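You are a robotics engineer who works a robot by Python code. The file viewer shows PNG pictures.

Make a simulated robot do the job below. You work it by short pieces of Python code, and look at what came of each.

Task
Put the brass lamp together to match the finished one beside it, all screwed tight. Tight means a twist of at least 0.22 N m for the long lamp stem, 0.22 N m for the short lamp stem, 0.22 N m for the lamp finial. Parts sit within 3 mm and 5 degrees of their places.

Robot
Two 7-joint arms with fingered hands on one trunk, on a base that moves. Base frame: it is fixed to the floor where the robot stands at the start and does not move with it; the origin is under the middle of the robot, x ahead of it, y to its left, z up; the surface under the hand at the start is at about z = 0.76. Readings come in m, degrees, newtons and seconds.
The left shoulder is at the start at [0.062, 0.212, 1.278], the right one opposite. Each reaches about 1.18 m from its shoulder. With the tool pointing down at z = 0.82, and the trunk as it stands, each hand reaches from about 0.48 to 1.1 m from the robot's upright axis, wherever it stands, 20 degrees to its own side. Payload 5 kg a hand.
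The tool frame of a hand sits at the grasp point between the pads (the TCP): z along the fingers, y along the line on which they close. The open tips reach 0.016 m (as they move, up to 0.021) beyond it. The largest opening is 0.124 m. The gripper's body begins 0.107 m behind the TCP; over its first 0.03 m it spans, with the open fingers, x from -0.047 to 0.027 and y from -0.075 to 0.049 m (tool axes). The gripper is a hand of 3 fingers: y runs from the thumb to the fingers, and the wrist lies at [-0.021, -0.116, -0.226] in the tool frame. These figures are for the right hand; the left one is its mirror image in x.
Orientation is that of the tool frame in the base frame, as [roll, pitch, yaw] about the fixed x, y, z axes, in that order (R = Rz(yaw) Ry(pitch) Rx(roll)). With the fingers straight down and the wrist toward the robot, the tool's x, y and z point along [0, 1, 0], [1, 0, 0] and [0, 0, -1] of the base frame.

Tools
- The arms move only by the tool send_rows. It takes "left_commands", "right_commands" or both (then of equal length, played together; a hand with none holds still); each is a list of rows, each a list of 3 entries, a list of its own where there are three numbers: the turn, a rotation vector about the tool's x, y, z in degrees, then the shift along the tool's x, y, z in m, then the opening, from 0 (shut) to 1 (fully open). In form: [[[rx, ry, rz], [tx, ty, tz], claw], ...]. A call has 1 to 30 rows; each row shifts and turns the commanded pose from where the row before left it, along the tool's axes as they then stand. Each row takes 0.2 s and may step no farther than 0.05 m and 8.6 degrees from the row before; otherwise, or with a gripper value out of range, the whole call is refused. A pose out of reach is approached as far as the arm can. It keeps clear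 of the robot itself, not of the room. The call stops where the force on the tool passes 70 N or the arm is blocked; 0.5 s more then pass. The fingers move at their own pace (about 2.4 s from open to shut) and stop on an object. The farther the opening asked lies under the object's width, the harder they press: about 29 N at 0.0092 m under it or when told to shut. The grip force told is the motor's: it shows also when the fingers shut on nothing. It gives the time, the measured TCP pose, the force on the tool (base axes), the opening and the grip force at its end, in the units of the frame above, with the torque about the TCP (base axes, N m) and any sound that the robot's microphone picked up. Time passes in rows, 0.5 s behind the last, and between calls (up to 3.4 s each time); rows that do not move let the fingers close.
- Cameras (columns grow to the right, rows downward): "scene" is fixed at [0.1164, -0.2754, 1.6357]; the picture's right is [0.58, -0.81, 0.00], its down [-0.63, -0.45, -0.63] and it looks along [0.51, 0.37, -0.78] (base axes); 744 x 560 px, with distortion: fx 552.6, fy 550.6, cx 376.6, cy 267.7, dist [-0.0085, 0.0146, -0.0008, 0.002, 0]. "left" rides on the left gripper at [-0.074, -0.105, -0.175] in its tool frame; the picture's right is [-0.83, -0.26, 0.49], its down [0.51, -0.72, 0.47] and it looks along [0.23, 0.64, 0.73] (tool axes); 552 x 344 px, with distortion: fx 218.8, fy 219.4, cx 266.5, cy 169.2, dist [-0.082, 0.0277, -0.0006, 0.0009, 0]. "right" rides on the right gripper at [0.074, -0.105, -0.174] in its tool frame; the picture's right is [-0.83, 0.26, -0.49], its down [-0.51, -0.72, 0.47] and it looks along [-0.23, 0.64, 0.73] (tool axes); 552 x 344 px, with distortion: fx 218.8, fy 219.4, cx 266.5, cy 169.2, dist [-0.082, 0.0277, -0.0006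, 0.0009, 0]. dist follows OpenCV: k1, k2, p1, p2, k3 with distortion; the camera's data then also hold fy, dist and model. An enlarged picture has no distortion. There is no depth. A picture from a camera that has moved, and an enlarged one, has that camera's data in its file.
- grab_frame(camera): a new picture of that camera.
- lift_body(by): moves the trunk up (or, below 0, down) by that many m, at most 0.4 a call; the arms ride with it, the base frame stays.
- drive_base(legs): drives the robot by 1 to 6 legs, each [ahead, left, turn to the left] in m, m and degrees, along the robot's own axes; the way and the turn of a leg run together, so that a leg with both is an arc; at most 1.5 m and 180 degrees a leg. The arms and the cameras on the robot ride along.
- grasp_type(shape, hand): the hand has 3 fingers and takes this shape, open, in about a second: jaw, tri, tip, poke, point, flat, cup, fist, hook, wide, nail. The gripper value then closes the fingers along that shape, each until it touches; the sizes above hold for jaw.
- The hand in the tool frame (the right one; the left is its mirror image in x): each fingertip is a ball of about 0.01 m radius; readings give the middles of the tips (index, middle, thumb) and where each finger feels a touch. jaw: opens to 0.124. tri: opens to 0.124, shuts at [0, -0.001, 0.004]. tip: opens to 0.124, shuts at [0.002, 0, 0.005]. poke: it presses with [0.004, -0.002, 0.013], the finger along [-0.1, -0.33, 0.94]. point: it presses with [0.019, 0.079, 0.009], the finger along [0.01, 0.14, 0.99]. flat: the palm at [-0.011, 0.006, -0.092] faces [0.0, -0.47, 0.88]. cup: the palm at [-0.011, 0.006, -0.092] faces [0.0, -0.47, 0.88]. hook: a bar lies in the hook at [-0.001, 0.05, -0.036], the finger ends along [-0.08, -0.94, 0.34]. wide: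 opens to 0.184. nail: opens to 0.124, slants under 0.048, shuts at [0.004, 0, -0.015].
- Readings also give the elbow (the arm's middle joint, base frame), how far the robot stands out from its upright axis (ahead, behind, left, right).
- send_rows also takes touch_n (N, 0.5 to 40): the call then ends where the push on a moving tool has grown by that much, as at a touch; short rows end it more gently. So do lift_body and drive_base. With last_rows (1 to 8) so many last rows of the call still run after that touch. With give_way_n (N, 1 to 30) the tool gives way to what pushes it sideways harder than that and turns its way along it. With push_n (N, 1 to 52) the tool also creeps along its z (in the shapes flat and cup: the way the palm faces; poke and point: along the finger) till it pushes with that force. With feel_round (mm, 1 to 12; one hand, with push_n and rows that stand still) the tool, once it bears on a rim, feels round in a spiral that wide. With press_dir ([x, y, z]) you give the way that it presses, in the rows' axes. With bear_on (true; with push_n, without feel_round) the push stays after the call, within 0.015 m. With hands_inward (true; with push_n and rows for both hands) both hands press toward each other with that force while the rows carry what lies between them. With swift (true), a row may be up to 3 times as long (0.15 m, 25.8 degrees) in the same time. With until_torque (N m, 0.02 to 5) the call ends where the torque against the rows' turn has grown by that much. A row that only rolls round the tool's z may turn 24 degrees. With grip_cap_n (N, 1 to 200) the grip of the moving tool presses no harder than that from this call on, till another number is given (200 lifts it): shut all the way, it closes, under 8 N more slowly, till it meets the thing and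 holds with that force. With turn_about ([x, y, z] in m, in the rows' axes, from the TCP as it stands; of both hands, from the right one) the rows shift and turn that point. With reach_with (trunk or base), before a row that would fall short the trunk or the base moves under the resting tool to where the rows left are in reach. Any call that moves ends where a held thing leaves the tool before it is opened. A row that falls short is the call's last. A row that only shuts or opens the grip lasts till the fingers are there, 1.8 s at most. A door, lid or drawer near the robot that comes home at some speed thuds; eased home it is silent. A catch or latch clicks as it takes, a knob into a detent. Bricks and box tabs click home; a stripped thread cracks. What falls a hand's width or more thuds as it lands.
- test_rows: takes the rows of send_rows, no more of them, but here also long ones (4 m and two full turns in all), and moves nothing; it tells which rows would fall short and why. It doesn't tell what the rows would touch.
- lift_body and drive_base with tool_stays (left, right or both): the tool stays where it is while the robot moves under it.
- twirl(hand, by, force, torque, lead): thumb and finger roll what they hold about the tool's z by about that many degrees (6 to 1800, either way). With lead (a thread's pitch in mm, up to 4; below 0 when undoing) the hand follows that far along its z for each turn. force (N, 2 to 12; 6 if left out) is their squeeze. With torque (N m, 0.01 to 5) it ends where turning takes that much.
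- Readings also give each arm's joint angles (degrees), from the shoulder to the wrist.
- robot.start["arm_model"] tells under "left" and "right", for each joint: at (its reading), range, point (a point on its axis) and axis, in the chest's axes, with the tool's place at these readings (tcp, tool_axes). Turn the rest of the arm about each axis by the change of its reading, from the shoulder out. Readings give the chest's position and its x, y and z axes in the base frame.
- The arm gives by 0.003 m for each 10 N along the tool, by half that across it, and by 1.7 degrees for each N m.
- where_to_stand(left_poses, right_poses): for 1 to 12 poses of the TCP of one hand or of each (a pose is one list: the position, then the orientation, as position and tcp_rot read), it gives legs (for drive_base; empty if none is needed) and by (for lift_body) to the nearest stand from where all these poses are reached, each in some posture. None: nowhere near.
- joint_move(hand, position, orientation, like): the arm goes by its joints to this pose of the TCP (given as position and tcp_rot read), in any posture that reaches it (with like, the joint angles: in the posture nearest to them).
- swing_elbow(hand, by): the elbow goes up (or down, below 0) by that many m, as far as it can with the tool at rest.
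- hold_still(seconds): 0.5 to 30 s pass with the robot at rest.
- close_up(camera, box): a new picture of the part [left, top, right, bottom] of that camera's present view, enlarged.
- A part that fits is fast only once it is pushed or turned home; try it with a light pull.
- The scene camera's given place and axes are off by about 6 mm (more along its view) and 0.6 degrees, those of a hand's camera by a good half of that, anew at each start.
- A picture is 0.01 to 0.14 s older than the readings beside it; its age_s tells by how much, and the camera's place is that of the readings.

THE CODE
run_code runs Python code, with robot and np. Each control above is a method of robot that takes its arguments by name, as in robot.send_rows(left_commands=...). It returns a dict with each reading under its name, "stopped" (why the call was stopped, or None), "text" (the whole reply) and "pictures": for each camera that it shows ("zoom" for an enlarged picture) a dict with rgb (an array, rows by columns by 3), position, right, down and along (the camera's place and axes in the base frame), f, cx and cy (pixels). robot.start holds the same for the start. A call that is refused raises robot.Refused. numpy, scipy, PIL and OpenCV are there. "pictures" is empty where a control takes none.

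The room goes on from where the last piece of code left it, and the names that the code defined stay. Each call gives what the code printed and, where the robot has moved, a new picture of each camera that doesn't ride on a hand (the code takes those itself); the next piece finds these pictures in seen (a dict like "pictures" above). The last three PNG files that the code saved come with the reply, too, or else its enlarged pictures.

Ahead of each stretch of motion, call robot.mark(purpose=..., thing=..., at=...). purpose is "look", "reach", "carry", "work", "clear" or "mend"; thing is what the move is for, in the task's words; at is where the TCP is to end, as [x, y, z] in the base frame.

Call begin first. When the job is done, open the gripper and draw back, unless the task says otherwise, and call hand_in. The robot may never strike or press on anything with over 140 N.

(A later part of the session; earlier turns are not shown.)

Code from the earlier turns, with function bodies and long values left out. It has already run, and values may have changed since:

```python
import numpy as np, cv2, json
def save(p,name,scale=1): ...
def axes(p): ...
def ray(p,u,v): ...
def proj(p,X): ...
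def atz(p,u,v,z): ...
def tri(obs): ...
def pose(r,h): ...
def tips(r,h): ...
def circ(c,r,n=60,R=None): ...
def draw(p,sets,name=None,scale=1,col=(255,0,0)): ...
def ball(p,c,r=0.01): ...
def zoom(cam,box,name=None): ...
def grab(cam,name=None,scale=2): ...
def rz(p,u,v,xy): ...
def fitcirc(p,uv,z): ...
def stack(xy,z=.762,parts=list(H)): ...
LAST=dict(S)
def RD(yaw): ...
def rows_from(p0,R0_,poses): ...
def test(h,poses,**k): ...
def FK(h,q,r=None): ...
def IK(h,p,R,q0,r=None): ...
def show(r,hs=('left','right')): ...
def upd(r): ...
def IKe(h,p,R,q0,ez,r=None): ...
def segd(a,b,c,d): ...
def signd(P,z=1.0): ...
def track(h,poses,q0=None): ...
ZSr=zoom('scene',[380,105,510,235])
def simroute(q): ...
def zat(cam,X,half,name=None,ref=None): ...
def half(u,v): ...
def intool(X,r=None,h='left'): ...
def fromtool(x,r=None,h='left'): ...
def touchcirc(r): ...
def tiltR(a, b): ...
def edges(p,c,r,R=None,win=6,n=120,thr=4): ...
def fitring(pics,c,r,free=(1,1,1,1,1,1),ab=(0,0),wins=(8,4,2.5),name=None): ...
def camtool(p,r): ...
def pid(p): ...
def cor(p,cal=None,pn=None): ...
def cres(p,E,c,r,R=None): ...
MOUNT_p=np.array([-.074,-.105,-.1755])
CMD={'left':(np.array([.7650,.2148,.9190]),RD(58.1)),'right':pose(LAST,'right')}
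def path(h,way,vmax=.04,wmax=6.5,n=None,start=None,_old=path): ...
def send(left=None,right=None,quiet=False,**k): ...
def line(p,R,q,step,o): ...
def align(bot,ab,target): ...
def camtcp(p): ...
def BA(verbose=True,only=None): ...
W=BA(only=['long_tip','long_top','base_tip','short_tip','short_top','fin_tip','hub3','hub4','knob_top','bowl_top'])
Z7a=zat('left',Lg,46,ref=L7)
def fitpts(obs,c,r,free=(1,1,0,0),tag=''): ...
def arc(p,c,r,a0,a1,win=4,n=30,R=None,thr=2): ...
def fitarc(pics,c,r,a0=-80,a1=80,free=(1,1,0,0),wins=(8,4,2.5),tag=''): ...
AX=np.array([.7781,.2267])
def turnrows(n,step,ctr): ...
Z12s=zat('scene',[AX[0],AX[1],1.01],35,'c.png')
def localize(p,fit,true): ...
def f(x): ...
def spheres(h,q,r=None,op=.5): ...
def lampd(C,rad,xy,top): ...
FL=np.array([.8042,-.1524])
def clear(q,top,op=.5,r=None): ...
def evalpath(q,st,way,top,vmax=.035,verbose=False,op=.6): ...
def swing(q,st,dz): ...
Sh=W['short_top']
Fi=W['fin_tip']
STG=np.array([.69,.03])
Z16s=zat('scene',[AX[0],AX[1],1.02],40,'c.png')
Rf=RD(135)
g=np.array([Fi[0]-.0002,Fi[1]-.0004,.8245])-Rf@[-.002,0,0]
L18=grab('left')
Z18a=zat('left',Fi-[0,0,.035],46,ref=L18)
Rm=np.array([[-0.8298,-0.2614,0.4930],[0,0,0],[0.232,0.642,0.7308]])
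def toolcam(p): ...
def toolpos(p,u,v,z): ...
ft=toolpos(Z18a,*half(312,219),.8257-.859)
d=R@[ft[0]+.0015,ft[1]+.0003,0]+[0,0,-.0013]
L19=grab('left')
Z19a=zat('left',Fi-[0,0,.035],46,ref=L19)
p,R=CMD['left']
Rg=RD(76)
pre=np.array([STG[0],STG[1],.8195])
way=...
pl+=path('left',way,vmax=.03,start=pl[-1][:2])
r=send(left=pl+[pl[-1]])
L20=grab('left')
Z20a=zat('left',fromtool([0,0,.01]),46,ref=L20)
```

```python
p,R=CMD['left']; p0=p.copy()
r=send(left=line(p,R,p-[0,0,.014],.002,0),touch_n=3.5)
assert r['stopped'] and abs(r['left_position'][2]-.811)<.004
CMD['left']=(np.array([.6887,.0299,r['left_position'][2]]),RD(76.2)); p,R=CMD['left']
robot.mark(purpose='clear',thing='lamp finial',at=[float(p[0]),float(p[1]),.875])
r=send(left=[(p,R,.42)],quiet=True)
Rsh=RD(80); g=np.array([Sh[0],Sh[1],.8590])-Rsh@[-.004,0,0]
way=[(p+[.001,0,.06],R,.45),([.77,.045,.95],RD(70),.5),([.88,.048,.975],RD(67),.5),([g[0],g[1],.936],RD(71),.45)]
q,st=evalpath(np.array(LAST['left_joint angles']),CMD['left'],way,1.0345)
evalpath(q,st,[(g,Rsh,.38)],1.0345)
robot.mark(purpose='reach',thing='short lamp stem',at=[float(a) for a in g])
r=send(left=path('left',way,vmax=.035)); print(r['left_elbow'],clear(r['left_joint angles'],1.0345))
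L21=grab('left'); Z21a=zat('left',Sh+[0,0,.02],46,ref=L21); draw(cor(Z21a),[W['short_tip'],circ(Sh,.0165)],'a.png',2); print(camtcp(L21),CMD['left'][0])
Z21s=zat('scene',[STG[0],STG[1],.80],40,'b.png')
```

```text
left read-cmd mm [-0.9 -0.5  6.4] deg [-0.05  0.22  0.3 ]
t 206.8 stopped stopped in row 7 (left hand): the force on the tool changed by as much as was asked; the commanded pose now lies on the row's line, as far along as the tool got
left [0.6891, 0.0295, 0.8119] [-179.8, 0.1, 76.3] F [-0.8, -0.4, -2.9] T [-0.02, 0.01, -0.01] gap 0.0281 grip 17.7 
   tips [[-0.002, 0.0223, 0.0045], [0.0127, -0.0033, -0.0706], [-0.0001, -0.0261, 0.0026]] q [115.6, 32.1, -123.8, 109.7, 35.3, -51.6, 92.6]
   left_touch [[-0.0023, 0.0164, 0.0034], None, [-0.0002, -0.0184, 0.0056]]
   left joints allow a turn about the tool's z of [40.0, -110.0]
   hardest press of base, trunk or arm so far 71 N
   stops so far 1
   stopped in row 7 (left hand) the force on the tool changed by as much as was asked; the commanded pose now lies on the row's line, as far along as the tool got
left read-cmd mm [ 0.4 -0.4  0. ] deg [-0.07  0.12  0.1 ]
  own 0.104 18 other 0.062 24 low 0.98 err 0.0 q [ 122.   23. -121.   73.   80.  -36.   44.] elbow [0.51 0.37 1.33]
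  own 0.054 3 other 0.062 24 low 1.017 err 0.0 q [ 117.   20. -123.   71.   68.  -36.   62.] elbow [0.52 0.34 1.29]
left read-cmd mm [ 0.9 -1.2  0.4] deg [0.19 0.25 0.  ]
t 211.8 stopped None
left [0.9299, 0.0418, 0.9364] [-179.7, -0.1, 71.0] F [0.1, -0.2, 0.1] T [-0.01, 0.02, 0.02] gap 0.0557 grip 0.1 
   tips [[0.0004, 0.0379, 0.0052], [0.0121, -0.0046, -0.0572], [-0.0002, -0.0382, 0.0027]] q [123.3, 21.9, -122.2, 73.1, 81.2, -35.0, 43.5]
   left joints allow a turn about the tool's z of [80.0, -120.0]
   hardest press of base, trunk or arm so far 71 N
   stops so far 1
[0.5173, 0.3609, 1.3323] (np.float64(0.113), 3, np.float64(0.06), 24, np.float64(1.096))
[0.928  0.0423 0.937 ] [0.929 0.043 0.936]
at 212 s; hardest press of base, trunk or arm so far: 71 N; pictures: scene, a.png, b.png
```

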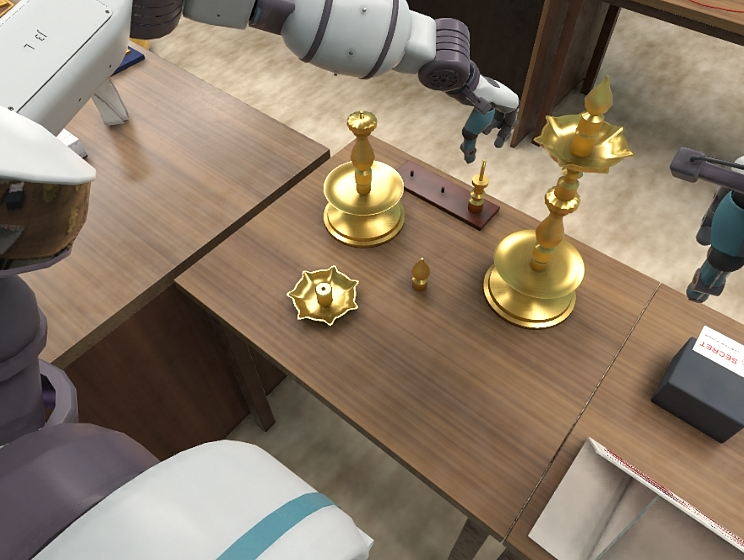

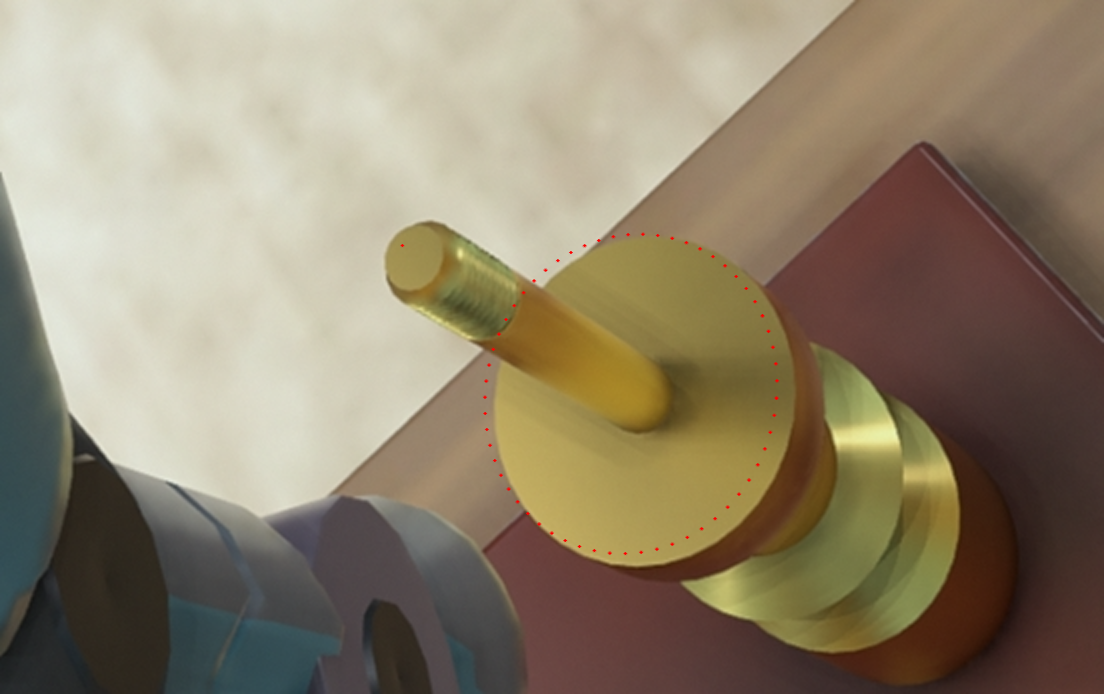

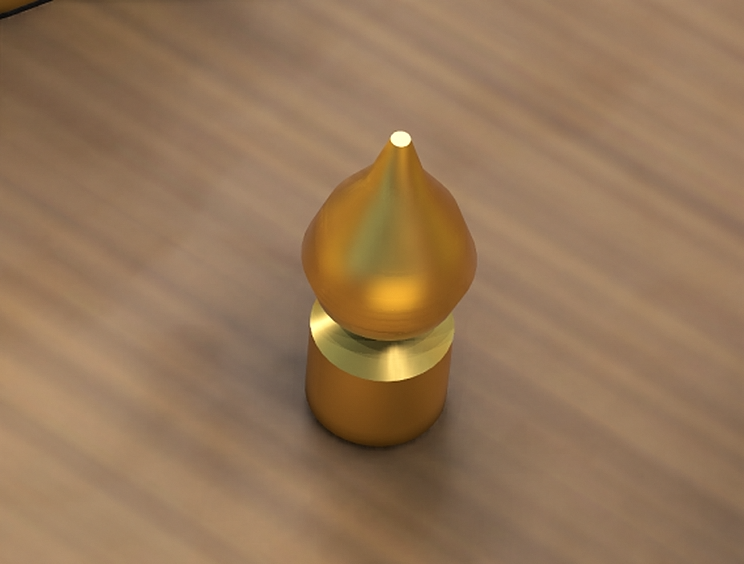

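```python
a=toolpos(Z21a,*half(414,257),.9365-.9112); b=toolpos(Z21a,*half(643,399),.9365-.8596); print(a,b)
Sx=np.array([.9283,.0389,.8596]); R=RD(71); t=Sx-R@[(a[0]+b[0])/2,(a[1]+b[1])/2,0]; print('tcp by camera',t)
CMD['left']=(np.array([t[0],t[1],.9365]),R)
g=np.array([Sx[0],Sx[1],.8590])-Rsh@[-.0042,-.0005,0]
mid=np.array([Sx[0],Sx[1],.905])-RD(76)@[-.005,-.0005,0]
r=send(left=path('left',[(mid,RD(76),.38),(g,Rsh,.36)],vmax=.012),touch_n=3); print(r['left_elbow'],clear(r['left_joint angles'],1.0345))
L22=grab('left'); Z22a=zat('left',Sx+[0,0,.015],50,ref=L22); draw(cor(Z22a),[W['short_tip'],circ(Sx,.0165)],'a.png',2); print(camtcp(L22),CMD['left'][0])
Z22s=zat('scene',Sx+[0,0,.01],35,'b.png')
```

```text
[-0.0042 -0.0001  0.0253] [-0.0045 -0.0001  0.0769]
tcp by camera [0.9298 0.043  0.8596]
left read-cmd mm [-1.  -2.7  0.7] deg [-0.08  0.12 -0.5 ]
t 215.5 stopped None
left [0.9285, 0.0402, 0.8597] [-179.9, 0.1, 79.5] F [-0.2, -0.1, 0.5] T [-0.03, 0.01, -0.04] gap 0.0451 grip 0.0 
   tips [[-0.0009, 0.032, 0.0047], [0.0121, -0.0046, -0.0572], [0.0008, -0.0324, 0.003]] q [116.7, 19.9, -121.8, 70.6, 68.1, -36.6, 60.5]
   left joints allow a turn about the tool's z of [20.0, -100.0]
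   hardest press of base, trunk or arm so far 71 N
   stops so far 1
[0.5242, 0.3474, 1.283] (np.float64(0.054), 3, np.float64(0.087), 24, np.float64(1.017))
[0.929 0.041 0.859] [0.9295 0.0429 0.859 ]
at 215 s; hardest press of base, trunk or arm so far: 71 N; pictures: scene, a.png, b.png
```

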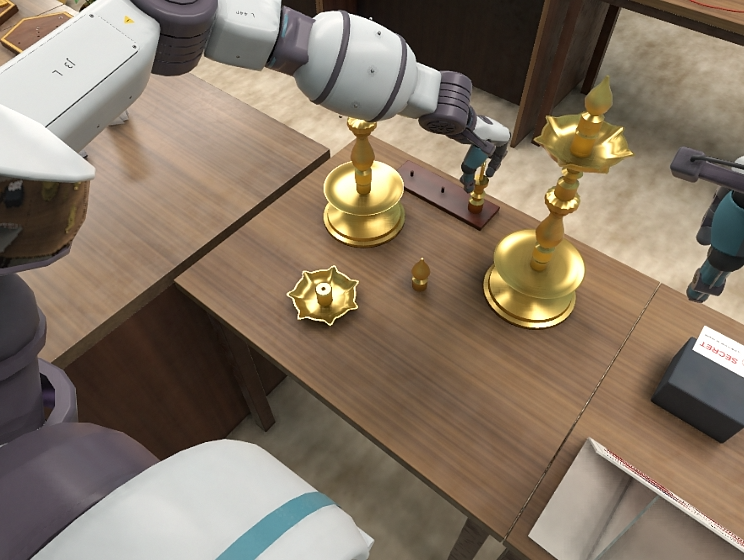

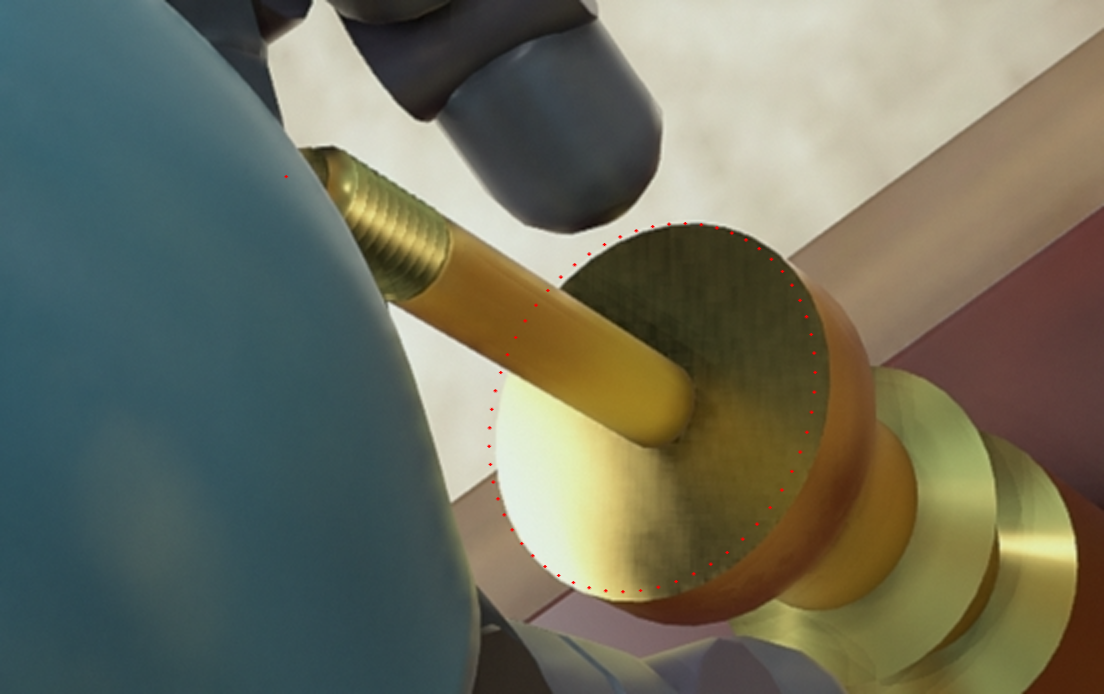

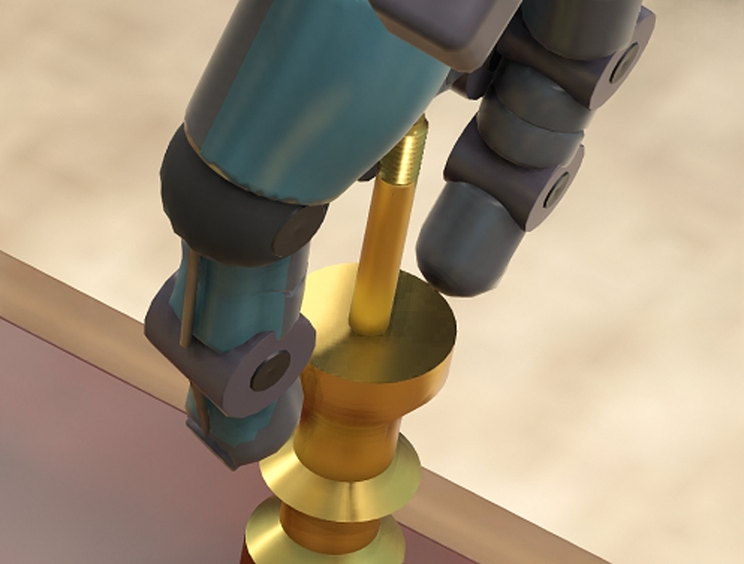

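```python
print(toolpos(Z22a,*half(662,412),.8593-.8596))
tp=fitarc([Z22s],Sx,.0168,-30,120,free=(1,1,0,1),wins=(6,3),tag='collar top')
print(fitpts([(ZSr,[(489,343),(500,355),(523,362),(545,357),(557,347)])],[Sx[0],Sx[1],.851],tp[3],free=(0,0,1,0)))
print(fitpts([(Z22a,[half(*q) for q in[(868,370),(876,420),(868,480),(835,545),(780,598),(710,623)]])],[Sx[0]-.0002,Sx[1]-.001,.851],tp[3],free=(0,0,1,0)))
print(fitpts([(Z12s,[(275,375),(295,410),(335,428),(372,432),(420,424),(455,402)])],[.7781,.2271,.991],.0169,free=(0,0,1,0)))
```

```text
[-0.0031 -0.0019 -0.0003]
collar top [0.9278 0.0384 0.8596 0.017 ] med 0.02 30
 [0.9283 0.0389 0.8508 0.017 ] rms 0.31 5
[0.9283 0.0389 0.8508 0.017 ]
 [0.9281 0.0379 0.8494 0.017 ] rms 0.48 6
[0.9281 0.0379 0.8494 0.017 ]
 [0.7781 0.2271 0.9903 0.0169] rms 0.13 6
[0.7781 0.2271 0.9903 0.0169]
at 215 s; hardest press of base, trunk or arm so far: 71 N; pictures: none, as the robot has not moved
```

```python
CMD['left']=(np.array([.9293,.0413,.8593]),RD(79.7)); p,R=CMD['left']
p=p+R@[-.0002,-.0013,.0003]
r=send(left=[(p,R,.36),(p,R,0),(p,R,0),(p,R,0)],grip_cap_n=22)
L23=grab('left'); Z23a=zat('left',Sx+[0,0,.015],50,ref=L23); save(Z23a,'a.png',2); print(camtcp(L23)); Z23s=zat('scene',Sx+[0,0,.01],35,'b.png')
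```

```text
left read-cmd mm [-0.9  1.3 -1.1] deg [-0.08  0.12 -0.2 ]
t 217.5 stopped None
left [0.9271, 0.0426, 0.8579] [-179.9, 0.1, 79.5] F [-0.1, 0.8, 0.2] T [-0.02, 0.02, -0.01] gap 0.0289 grip 22.0 
   tips [[-0.0021, 0.0233, 0.0057], [0.0116, -0.0045, -0.0682], [-0.0003, -0.0237, 0.0032]] q [116.7, 20.0, -121.8, 70.9, 67.8, -36.6, 60.8]
   left_mean force [0.26, 0.07, -0.28]
   left_touch [[-0.0013, 0.017, 0.0048], None, [-0.002, -0.0174, 0.0033]]
   right_mean force [0.16, -0.08, -0.21]
   left joints allow a turn about the tool's z of [20.0, -100.0]
   hardest press of base, trunk or arm so far 71 N
   stops so far 1
[0.9272 0.0412 0.8578]
at 218 s; hardest press of base, trunk or arm so far: 71 N; pictures: scene, a.png, b.png
```

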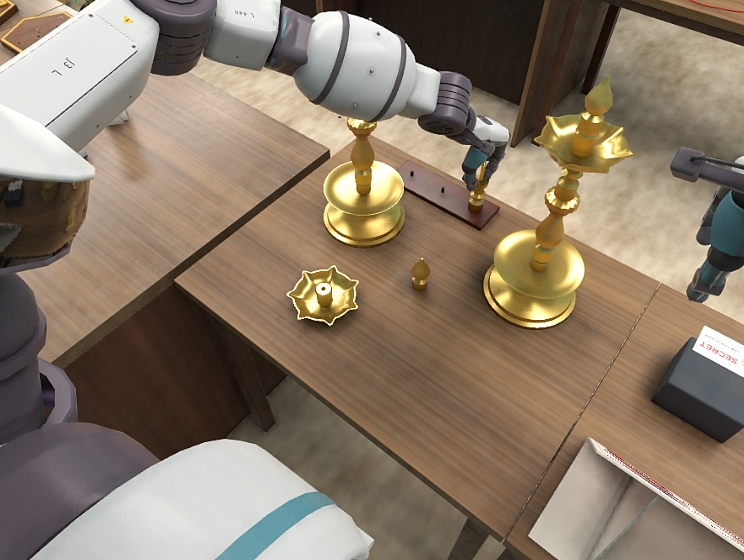

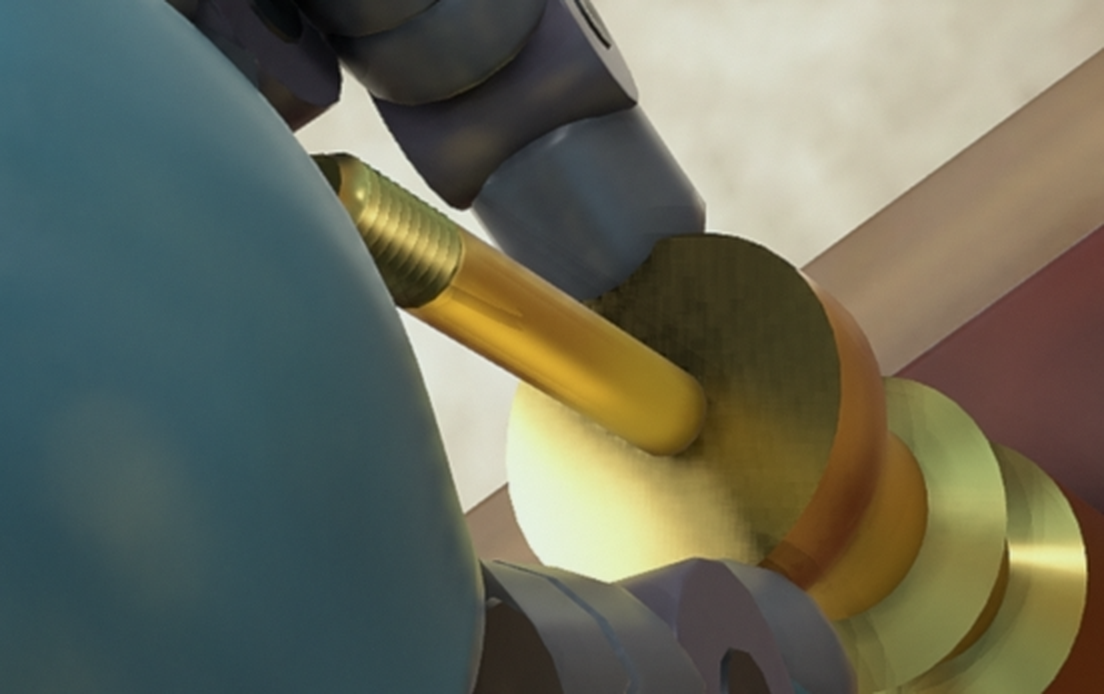

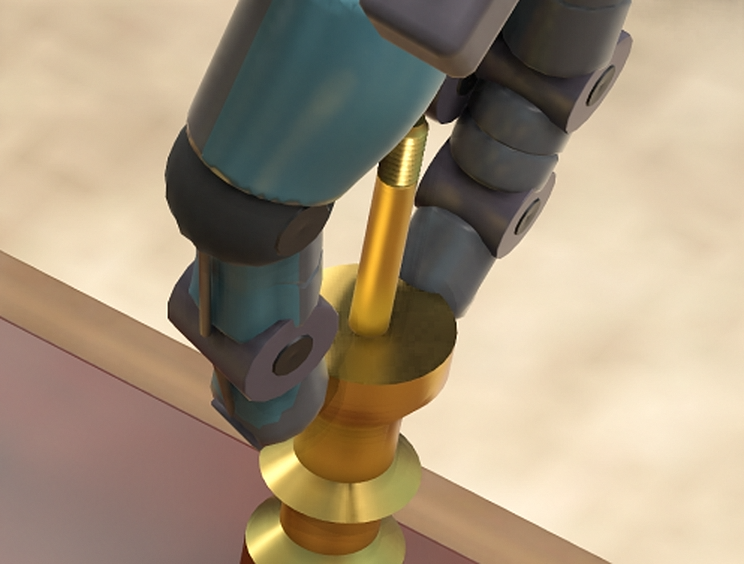

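```python
sT=toolpos(Z23a,*half(673,421),.8583-.8596); print(sT)
CMD['left']=(np.array([.9277,.0415,.8583]),RD(79.6)); p,R=CMD['left']; print(R.T@(np.array([.9278,.0384,.8596])-p))
ST=atz(cor(Z16s),367,214.5,1.0345); print(ST)
Rp=RD(62); pre=np.array([ST[0],ST[1],1.135])-Rp@[-.003,-.0003,0]
robot.mark(purpose='carry',thing='short lamp stem',at=[float(pre[0]),float(pre[1]),1.113])
pl=line(p,R,p+[0,0,.010],.005,0)
way=[(p+[0,0,.04],RD(77),0),([.924,.05,.96],RD(68),0),([.90,.085,1.07],RD(64),0),([.845,.155,1.148],Rp,0),(pre+[.01,-.01,.01],Rp,0),(pre,Rp,0)]
evalpath(np.array(LAST['left_joint angles']),pl[-1][:2],way,1.0345,vmax=.03)
pl+=path('left',way,vmax=.03,start=pl[-1][:2]); print(len(pl))
r=send(left=pl+[pl[-1]]*2); print(r['left_elbow'])
L24=grab('left'); Z24a=zat('left',[AX[0],AX[1],1.08],56,ref=L24); save(Z24a,'a.png',2); print(camtcp(L24))
Z24s=zat('scene',[AX[0],AX[1],1.10],70,'b.png'); Z24t=zat('scene',[AX[0],AX[1],1.045],35,'c.png')
```

```text
[-0.0039 -0.0014 -0.0013]
[-0.003   0.0007 -0.0013]
[0.7784 0.2272 1.0345]
  own 0.067 3 other 0.061 24 low 1.036 err 0.0 q [ 139.   54. -114.  101.   91.  -49.   21.] elbow [0.34 0.58 1.4 ]
20
left read-cmd mm [ 0.1 -1.1 -1.4] deg [-0.17  0.32  0.1 ]
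t 222.1 stopped None
left [0.7802, 0.2286, 1.1336] [-179.8, 0.3, 62.1] F [0.0, -0.7, -2.7] T [0.0, 0.01, 0.02] gap 0.0289 grip 22.1 
   tips [[-0.0021, 0.0233, 0.0057], [0.0121, -0.0021, -0.0705], [-0.0003, -0.0237, 0.0032]] q [138.9, 54.0, -114.8, 101.4, 91.7, -48.4, 20.7]
   left_mean force [0.09, 0.38, -3.24]
   left_touch [[-0.0025, 0.0158, 0.0045], None, [-0.0028, -0.0169, 0.0026]]
   right_mean force [-0.24, 0.22, 0.16]
   left joints allow a turn about the tool's z of [170.0, -170.0]
   hardest press of base, trunk or arm so far 71 N
   stops so far 1
[0.3472, 0.5804, 1.4011]
[0.78   0.2282 1.1334]
at 222 s; hardest press of base, trunk or arm so far: 71 N; pictures: scene, a.png, b.png, c.png
```

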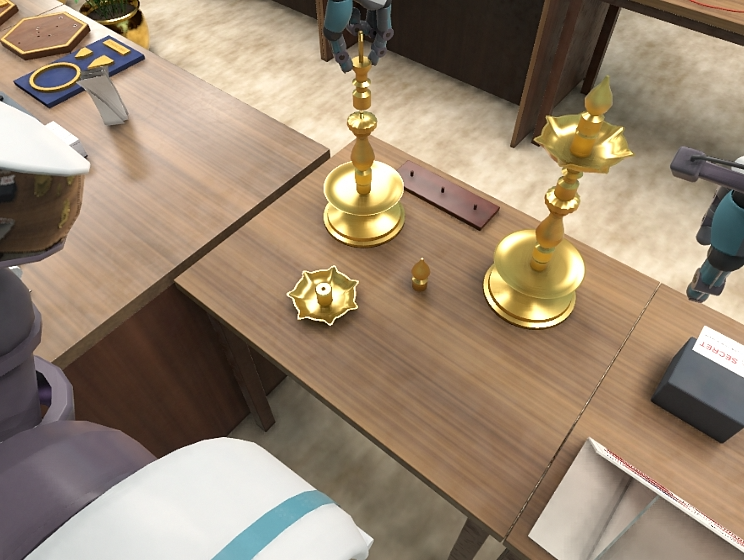

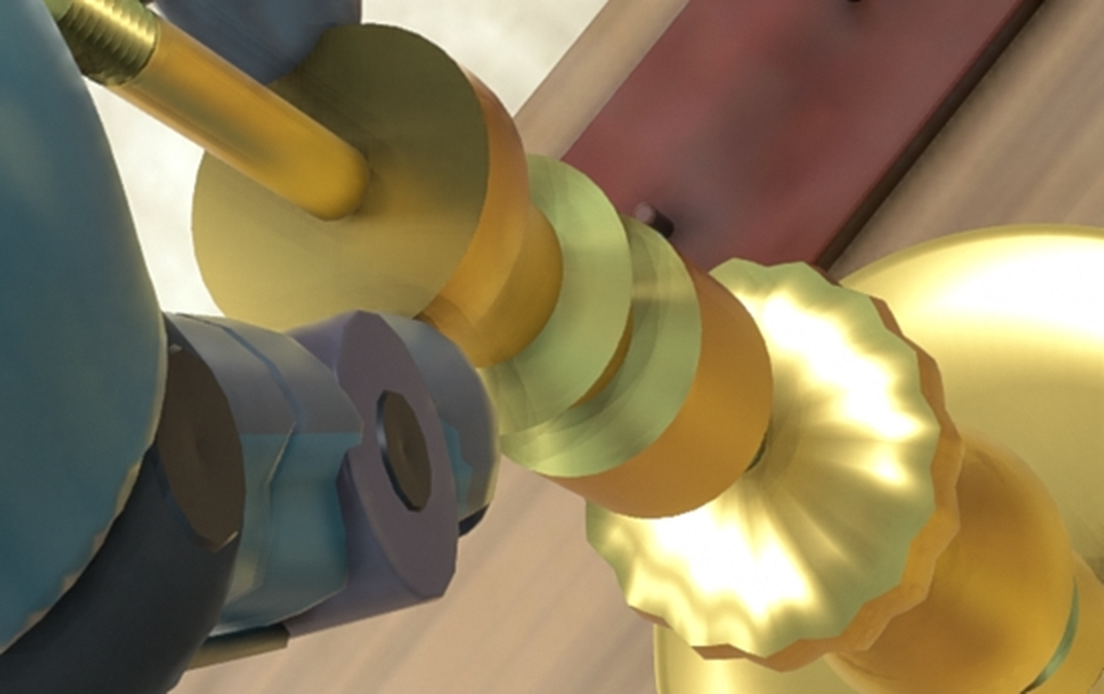

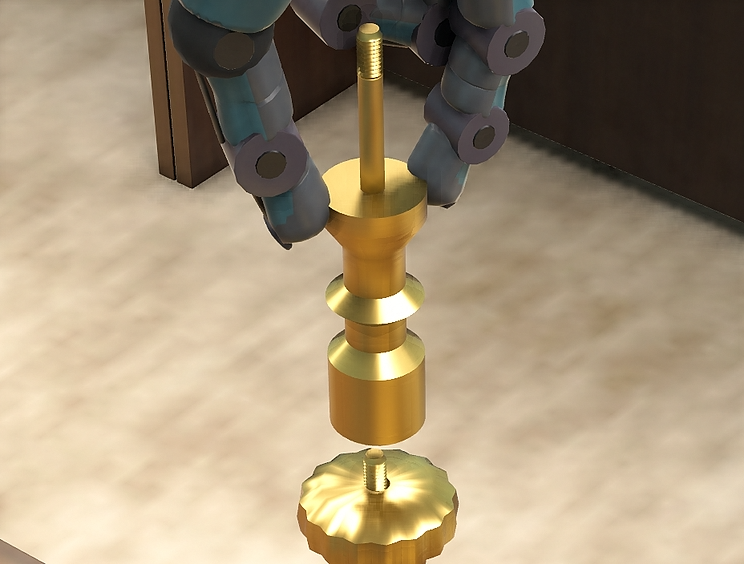

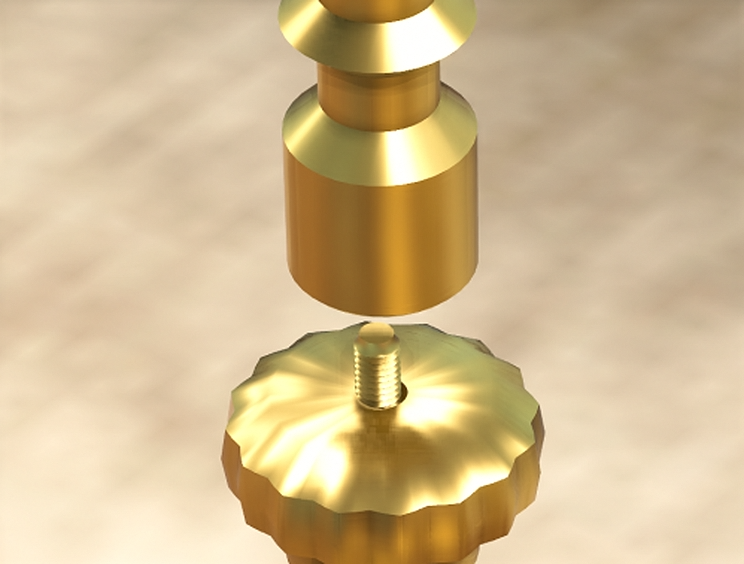

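```python
s0=fitarc([Z22s],[.9278,.0384,.80],.017,-60,60,free=(0,0,1,0),wins=(10,5,3),tag='(may be out of view)') if False else None
s0=fitarc([ZSr],[.9278,.0384,.7995],.017,-70,70,free=(0,0,1,0),wins=(5,3,2),tag='rack shoulder')
dsh=.8596-s0[2]
ks=fitpts([(Z24t,[(231,393),(260,355),(420,324),(479,340),(521,368),(539,405),(534,445),(503,482),(460,504),(400,515),(338,514),(281,497),(241,467),(225,430)])],[AX[0],AX[1],1.0175],.0271,tag='knob scene')
kl=fitpts([(Z24a,[half(*q) for q in[(735,258),(803,262),(866,295),(916,352),(940,425),(936,503),(908,573),(841,634),(766,658),(692,647),(628,605),(587,540)]])],[AX[0],AX[1],1.0175],.0271,tag='knob left')
localize(Z24a,kl,ks[:3])
zt=1.1338+.0010
tS=fitarc([Z24s],[.7784,.2272,zt],.017,-60,60,wins=(8,4,2),tag='top scene'); tL=fitarc([Z24a],[.7784,.2272,zt],.017,-30,100,wins=(10,5,3),tag='top left')
tB=fitarc([Z24s,Z24a],tS[:3],.017,-30,70,free=(1,1,1,0),wins=(5,3),tag='top both')
sS=fitarc([Z24t],[.7784,.2272,zt-dsh],.017,-75,75,wins=(12,5,3),tag='shoulder scene'); sL=fitarc([Z24a],[.7784,.2272,zt-dsh],.017,-70,70,wins=(10,5,3),tag='shoulder left')
sB=fitarc([Z24t,Z24a],sS[:3],.017,-70,70,free=(1,1,1,0),wins=(5,3),tag='shoulder both')
bB=fitarc([Z24t,Z24a],sB[:3]-[0,0,.026],.017,-70,70,free=(1,1,1,0),wins=(10,5,3),tag='bottom both')
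print('stud',atz(cor(Z24t),376.5,332,1.0345))
draw(cor(Z24a),[circ(x[:3],x[3],40) for x in (tB,sB,bB,ks)],'a.png',2); draw(cor(Z24t),[circ(x[:3],x[3],40) for x in (sB,bB,ks)],'b.png')
```

```text
rack shoulder [0.9278 0.0384 0.8022 0.017 ] med 0.14 27
knob scene [0.7784 0.2266 1.0175 0.0271] rms 0.22 14
knob left [0.7775 0.225  1.0175 0.0271] rms 0.1 12
shift mm [0.8 1.5 0. ]
top scene [0.777  0.2245 1.1348 0.017 ] med 0.02 27
top left [0.7782 0.2264 1.1348 0.017 ] med 0.06 28
top both [0.7767 0.2243 1.135  0.017 ] med 0.05 35
shoulder scene [0.7767 0.2236 1.0774 0.017 ] med 0.1 21
shoulder left [0.7791 0.2266 1.0774 0.017 ] med 0.14 23
shoulder both [0.7763 0.2237 1.0777 0.017 ] med 0.14 32
bottom both [0.7751 0.2228 1.0539 0.017 ] med 0.24 40
stud [0.7785 0.2274 1.0345]
at 222 s; hardest press of base, trunk or arm so far: 71 N; pictures: a.png, b.png
```

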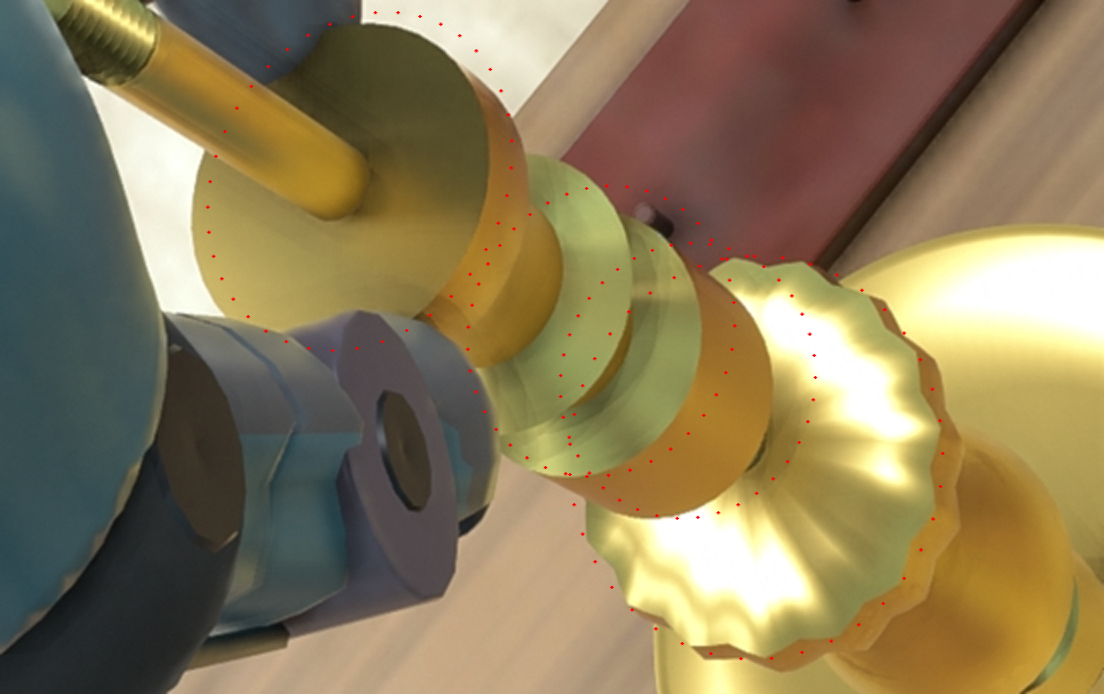

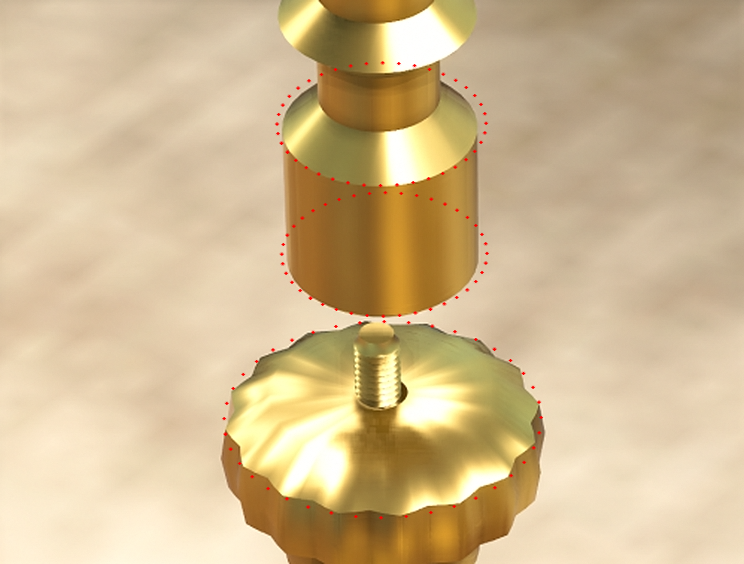

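```python
hl=lambda L:[half(*q) for q in L]
Lt=hl([(365,24),(420,36),(465,68),(485,120),(489,180),(475,240),(445,288),(193,220),(200,280),(230,320),(203,155)])
Ls=hl([(640,220),(680,255),(698,300),(700,350),(688,400),(660,440),(620,467),(575,477),(530,468)])
Lb=hl([(740,300),(765,345),(773,395),(765,440),(740,478),(700,507),(655,517),(615,512)])
sS=fitarc([Z24t],[.7775,.2255,1.076],.016,-88,88,free=(1,1,0,1),wins=(12,5,3),tag='shoulder scene')
bS=fitarc([Z24t],[.7775,.2255,1.051],.016,-80,80,free=(1,1,0,1),wins=(14,6,3),tag='bottom scene')
tS=fitarc([Z24s],tS[:3],.017,-60,60,wins=(3,2),tag='top scene')
Et=np.vstack([arc(Z24s,tS[:3],tS[3],-60,60,2,12),arc(Z24s,tS[:3],tS[3],130,230,3,8)])
tB=fitpts([(Z24a,Lt),(Z24s,Et)],tS[:3],.017,free=(1,1,1,1),tag='top')
sB=fitpts([(Z24a,Ls),(Z24t,arc(Z24t,sS[:3],sS[3],-88,88,2,14))],sS[:3],.016,free=(1,1,1,1),tag='shoulder')
bB=fitpts([(Z24a,Lb),(Z24t,arc(Z24t,bS[:3],bS[3],-80,80,2,14))],bS[:3],.016,free=(1,1,1,1),tag='bottom')
s0=fitarc([ZSr],[.9278,.0384,.801],sB[3],-70,70,free=(0,0,1,0),wins=(5,3,2),tag='rack shoulder'); print(.8596-s0[2],tB[2]-sB[2],tB[2]-bB[2])
draw(cor(Z24a),[circ(x[:3],x[3],40) for x in (tB,sB,bB,ks)],'a.png',2); draw(cor(Z24t),[circ(x[:3],x[3],40) for x in (sB,bB,ks)],'b.png')
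```

```text
shoulder scene [0.7771 0.2246 1.076  0.0159] med 0.05 30
bottom scene [0.777  0.2246 1.051  0.0157] med 0.1 30
top scene [0.777  0.2245 1.1348 0.017 ] med 0.03 27
top [0.7791 0.2262 1.1332 0.0171] rms 0.27 28
shoulder [0.7794 0.2265 1.074  0.016 ] rms 0.12 23
bottom [0.7796 0.2267 1.0487 0.0158] rms 0.12 22
rack shoulder [0.9278 0.0384 0.8011 0.016 ] med 0.0 30
0.058506955927727256 0.059183761646707245 0.0844458957554084
at 222 s; hardest press of base, trunk or arm so far: 71 N; pictures: a.png, b.png
```

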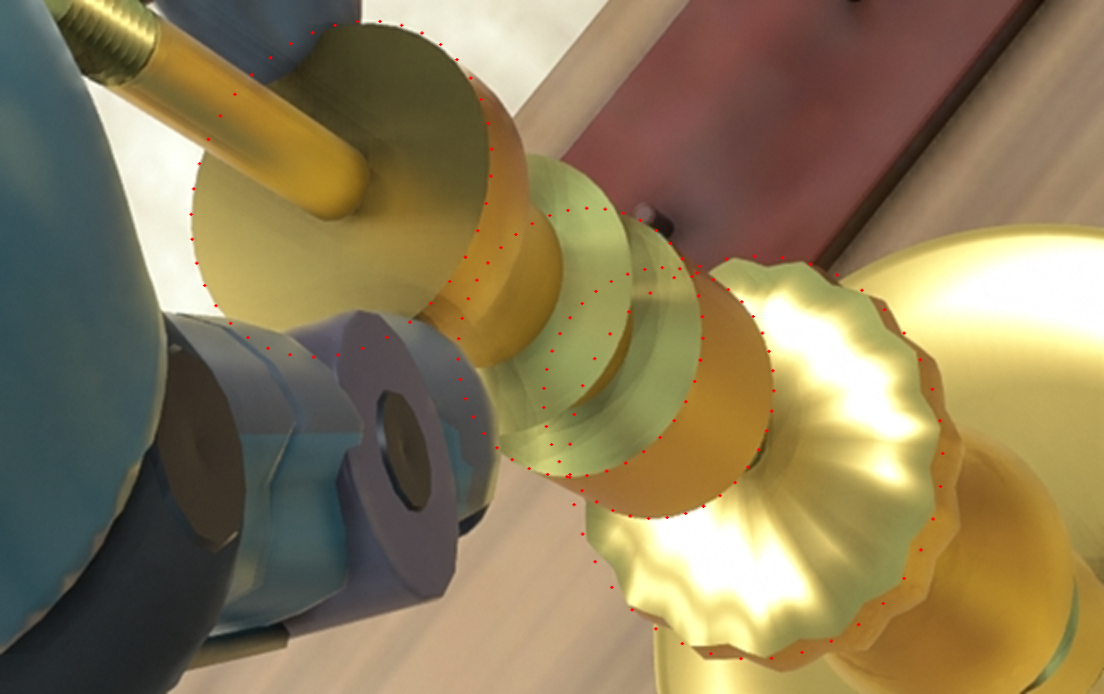

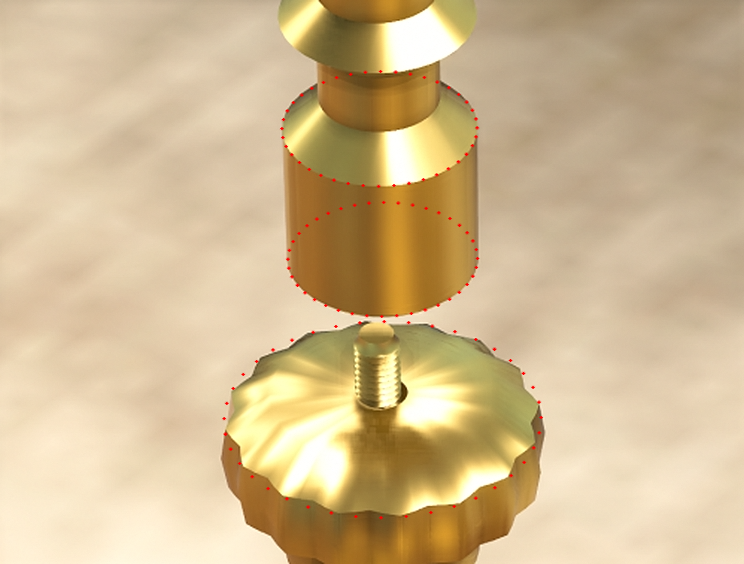

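```python
CMD['left']=(np.array([.7803,.2285,1.1335]),RD(62.1)); p,R=CMD['left']; q=p+[-.0011,.0007,-.009]
pl=line(p,R,q,.0045,0)+line(q,R,q-[0,0,.016],.002,0)
r=send(left=pl,touch_n=3.5)
Z25t=zat('scene',[AX[0],AX[1],1.045],35,'a.png')
sh=fitarc([Z25t],[.7784,.2272,1.054],.016,-80,80,free=(0,0,1,1),wins=(14,5,3),tag='shoulder z')
ZFS=zat('scene',[FL[0],FL[1],1.04],35); sf=fitarc([ZFS],[FL[0],FL[1],1.048],.016,-70,70,free=(0,0,1,0),wins=(14,5,3),tag='model shoulder z'); draw(cor(ZFS),[circ(sf[:3],sf[3])],'b.png')
```

```text
left read-cmd mm [-1.4  1.   4.2] deg [-0.17  0.32 -0.1 ]
t 225.0 stopped stopped in row 12 (left hand): the force on the tool changed by as much as was asked; the commanded pose now lies on the row's line, as far along as the tool got
left [0.7778, 0.2302, 1.1127] [-179.8, 0.3, 62.0] F [-0.7, -0.5, -1.3] T [-0.01, 0.0, -0.01] gap 0.0289 grip 22.7 
   tips [[-0.0021, 0.0233, 0.0057], [0.0121, -0.0021, -0.0705], [-0.0003, -0.0237, 0.0032]] q [137.2, 54.3, -114.9, 101.8, 90.0, -47.2, 21.3]
   left_touch [[-0.0031, 0.0159, 0.0053], None, [-0.0032, -0.0167, 0.0027]]
   left joints allow a turn about the tool's z of [170.0, -160.0]
   hardest press of base, trunk or arm so far 71 N
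   stops so far 1
   stopped in row 12 (left hand) the force on the tool changed by as much as was asked; the commanded pose now lies on the row's line, as far along as the tool got
shoulder z [0.7784 0.2272 1.0537 0.0162] med 0.11 29
model shoulder z [ 0.8042 -0.1524  1.0492  0.016 ] med 0.04 30
at 225 s; hardest press of base, trunk or arm so far: 71 N; pictures: scene, a.png, b.png
```

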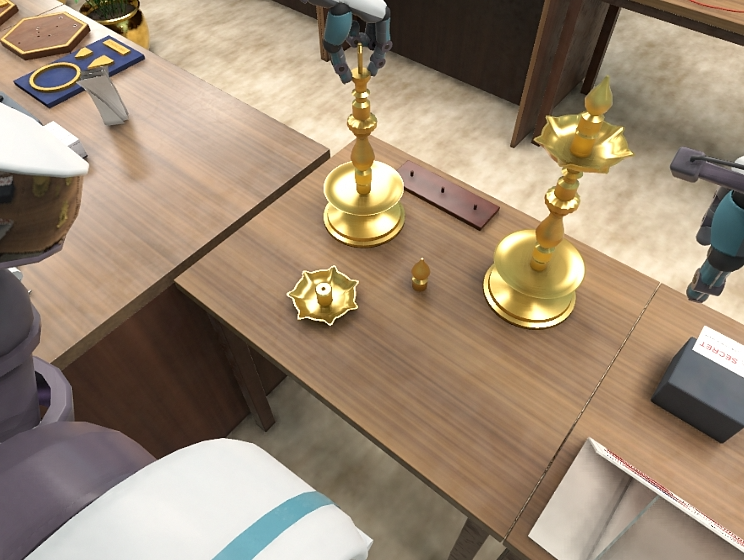

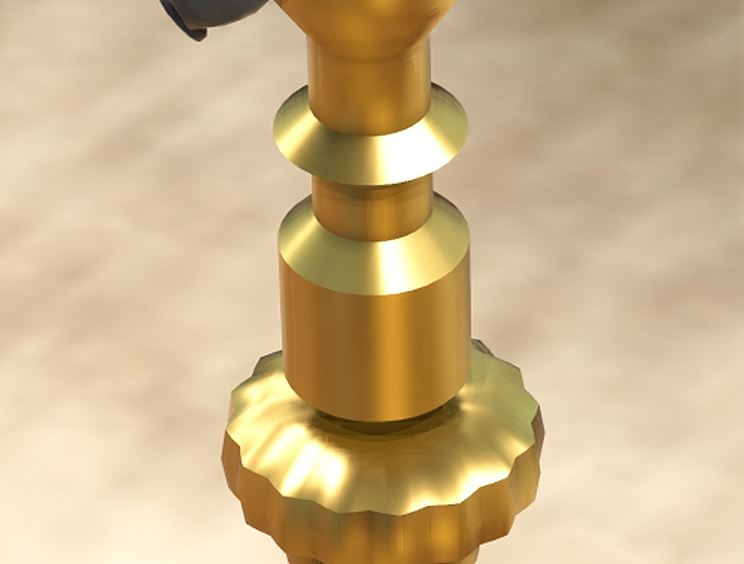

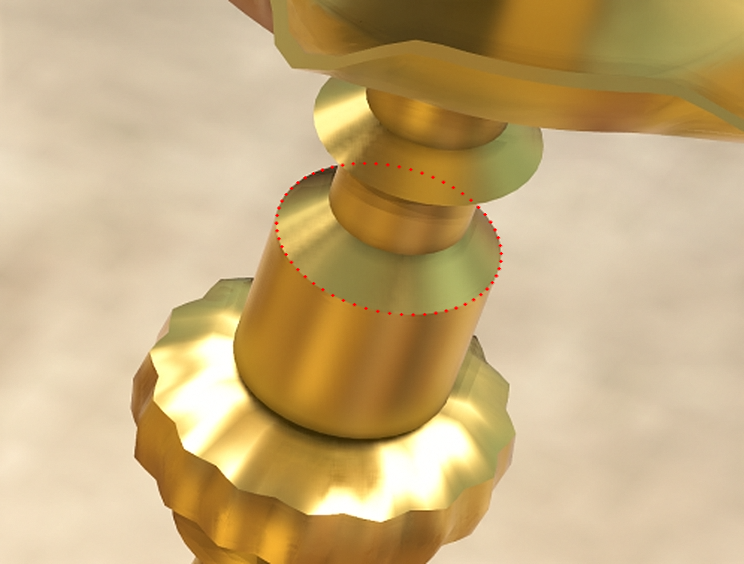

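```python
robot.mark(purpose='work',thing='short lamp stem',at=[float(AX[0]),float(AX[1]),1.108])
r=upd(robot.twirl(hand='left',by=720,force=8,torque=0.1,lead=1.9)); show(r,['left'])
Z26t=zat('scene',[AX[0],AX[1],1.045],35,'a.png'); Z26s=zat('scene',[AX[0],AX[1],1.125],40,'b.png')
ks2=fitpts([(Z26t,arc(Z26t,[.7784,.2266,1.0175],.0265,-80,80,6,40))],[.7784,.2266,1.0175],.0265,tag='knob')
sh=fitarc([Z26t],[.7784,.2272,1.0505],.016,-80,80,free=(0,0,1,1),wins=(14,5,3),tag='shoulder z')
```

```text
t 264.9 stopped None
left [0.7785, 0.2313, 1.1103] [-179.8, 0.4, 62.1] F [0.0, 0.4, -0.8] T [-0.02, 0.0, 0.01] gap 0.0371 grip 0.0 
   tips [[-0.0025, 0.0273, 0.005], [0.0118, -0.0027, -0.0629], [0.0004, -0.0291, 0.0025]] q [136.8, 54.4, -114.9, 101.9, 89.6, -47.0, 21.5]
   hardest press of base, trunk or arm so far 71 N
   stops so far 1
   fingers rolled 718.0
   strokes 20
knob [0.7789 0.2269 1.0175 0.0265] rms 0.47 39
shoulder z [0.7784 0.2272 1.05   0.0164] med 0.11 27
at 265 s; hardest press of base, trunk or arm so far: 71 N; pictures: scene, a.png, b.png
```

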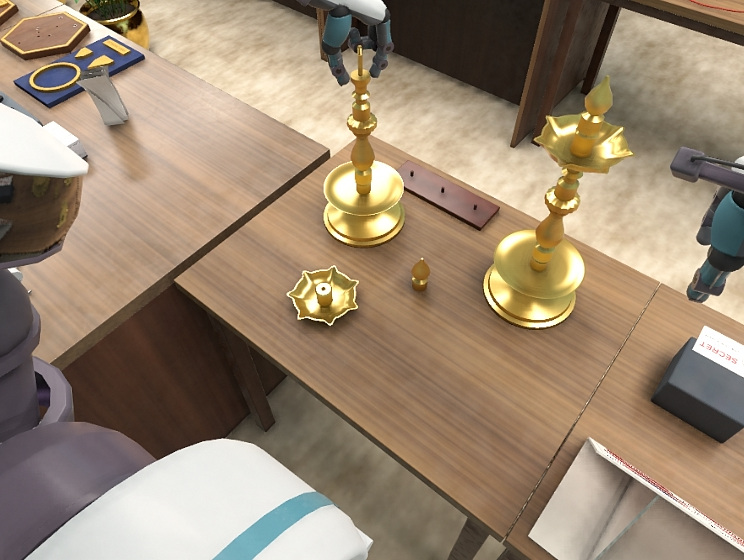

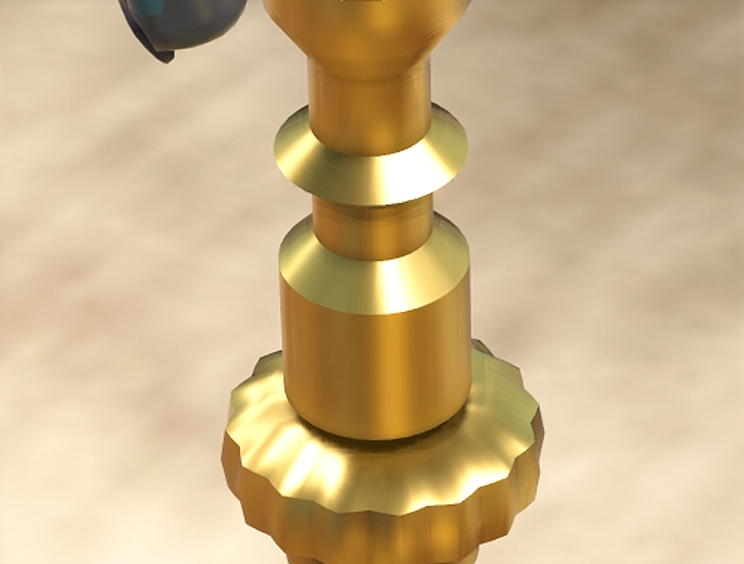

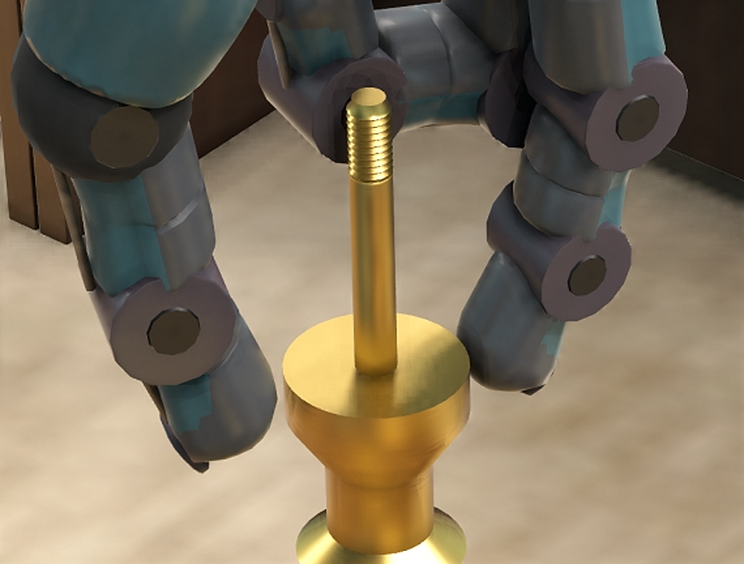

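```python
r=upd(robot.twirl(hand='left',by=360,force=8,torque=0.08,lead=1.9)); show(r,['left'])
Z26t=zat('scene',[AX[0],AX[1],1.045],35,'a.png'); Z26s=zat('scene',[AX[0],AX[1],1.125],40,'b.png')
ks2=fitpts([(Z26t,arc(Z26t,[.7784,.2266,1.0175],.0265,-80,80,6,40))],[.7784,.2266,1.0175],.0265,tag='knob')
sh=fitarc([Z26t],[.7784,.2272,1.049],.016,-80,80,free=(0,0,1,1),wins=(14,5,3),tag='shoulder z')
L26=grab('left'); Z26a=zat('left',[AX[0],AX[1],1.11],46,ref=L26); save(Z26a,'c.png',2); print(camtcp(L26))
```

```text
t 283.7 stopped the twist at the wrist rose to the torque asked for
left [0.7796, 0.2303, 1.1087] [-179.8, 0.4, 62.1] F [0.4, 0.0, -0.4] T [-0.02, 0.02, 0.0] gap 0.0224 grip 0.0 
   tips [[-0.0122, 0.0251, 0.0059], [0.0121, -0.0046, -0.0602], [0.0124, -0.0251, 0.0034]] q [136.7, 54.4, -114.9, 101.9, 89.5, -46.9, 21.6]
   left_mean force [-0.17, 0.44, 0.13]
   right_mean force [-0.01, 0.16, -0.09]
   hardest press of base, trunk or arm so far 71 N
   stops so far 1
   fingers rolled 312.0
   strokes 8
knob [0.7788 0.227  1.0175 0.0265] rms 0.46 39
shoulder z [0.7784 0.2272 1.0488 0.0164] med 0.11 27
[0.7791 0.2307 1.1085]
at 284 s; hardest press of base, trunk or arm so far: 71 N; pictures: scene, a.png, b.png, c.png
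```

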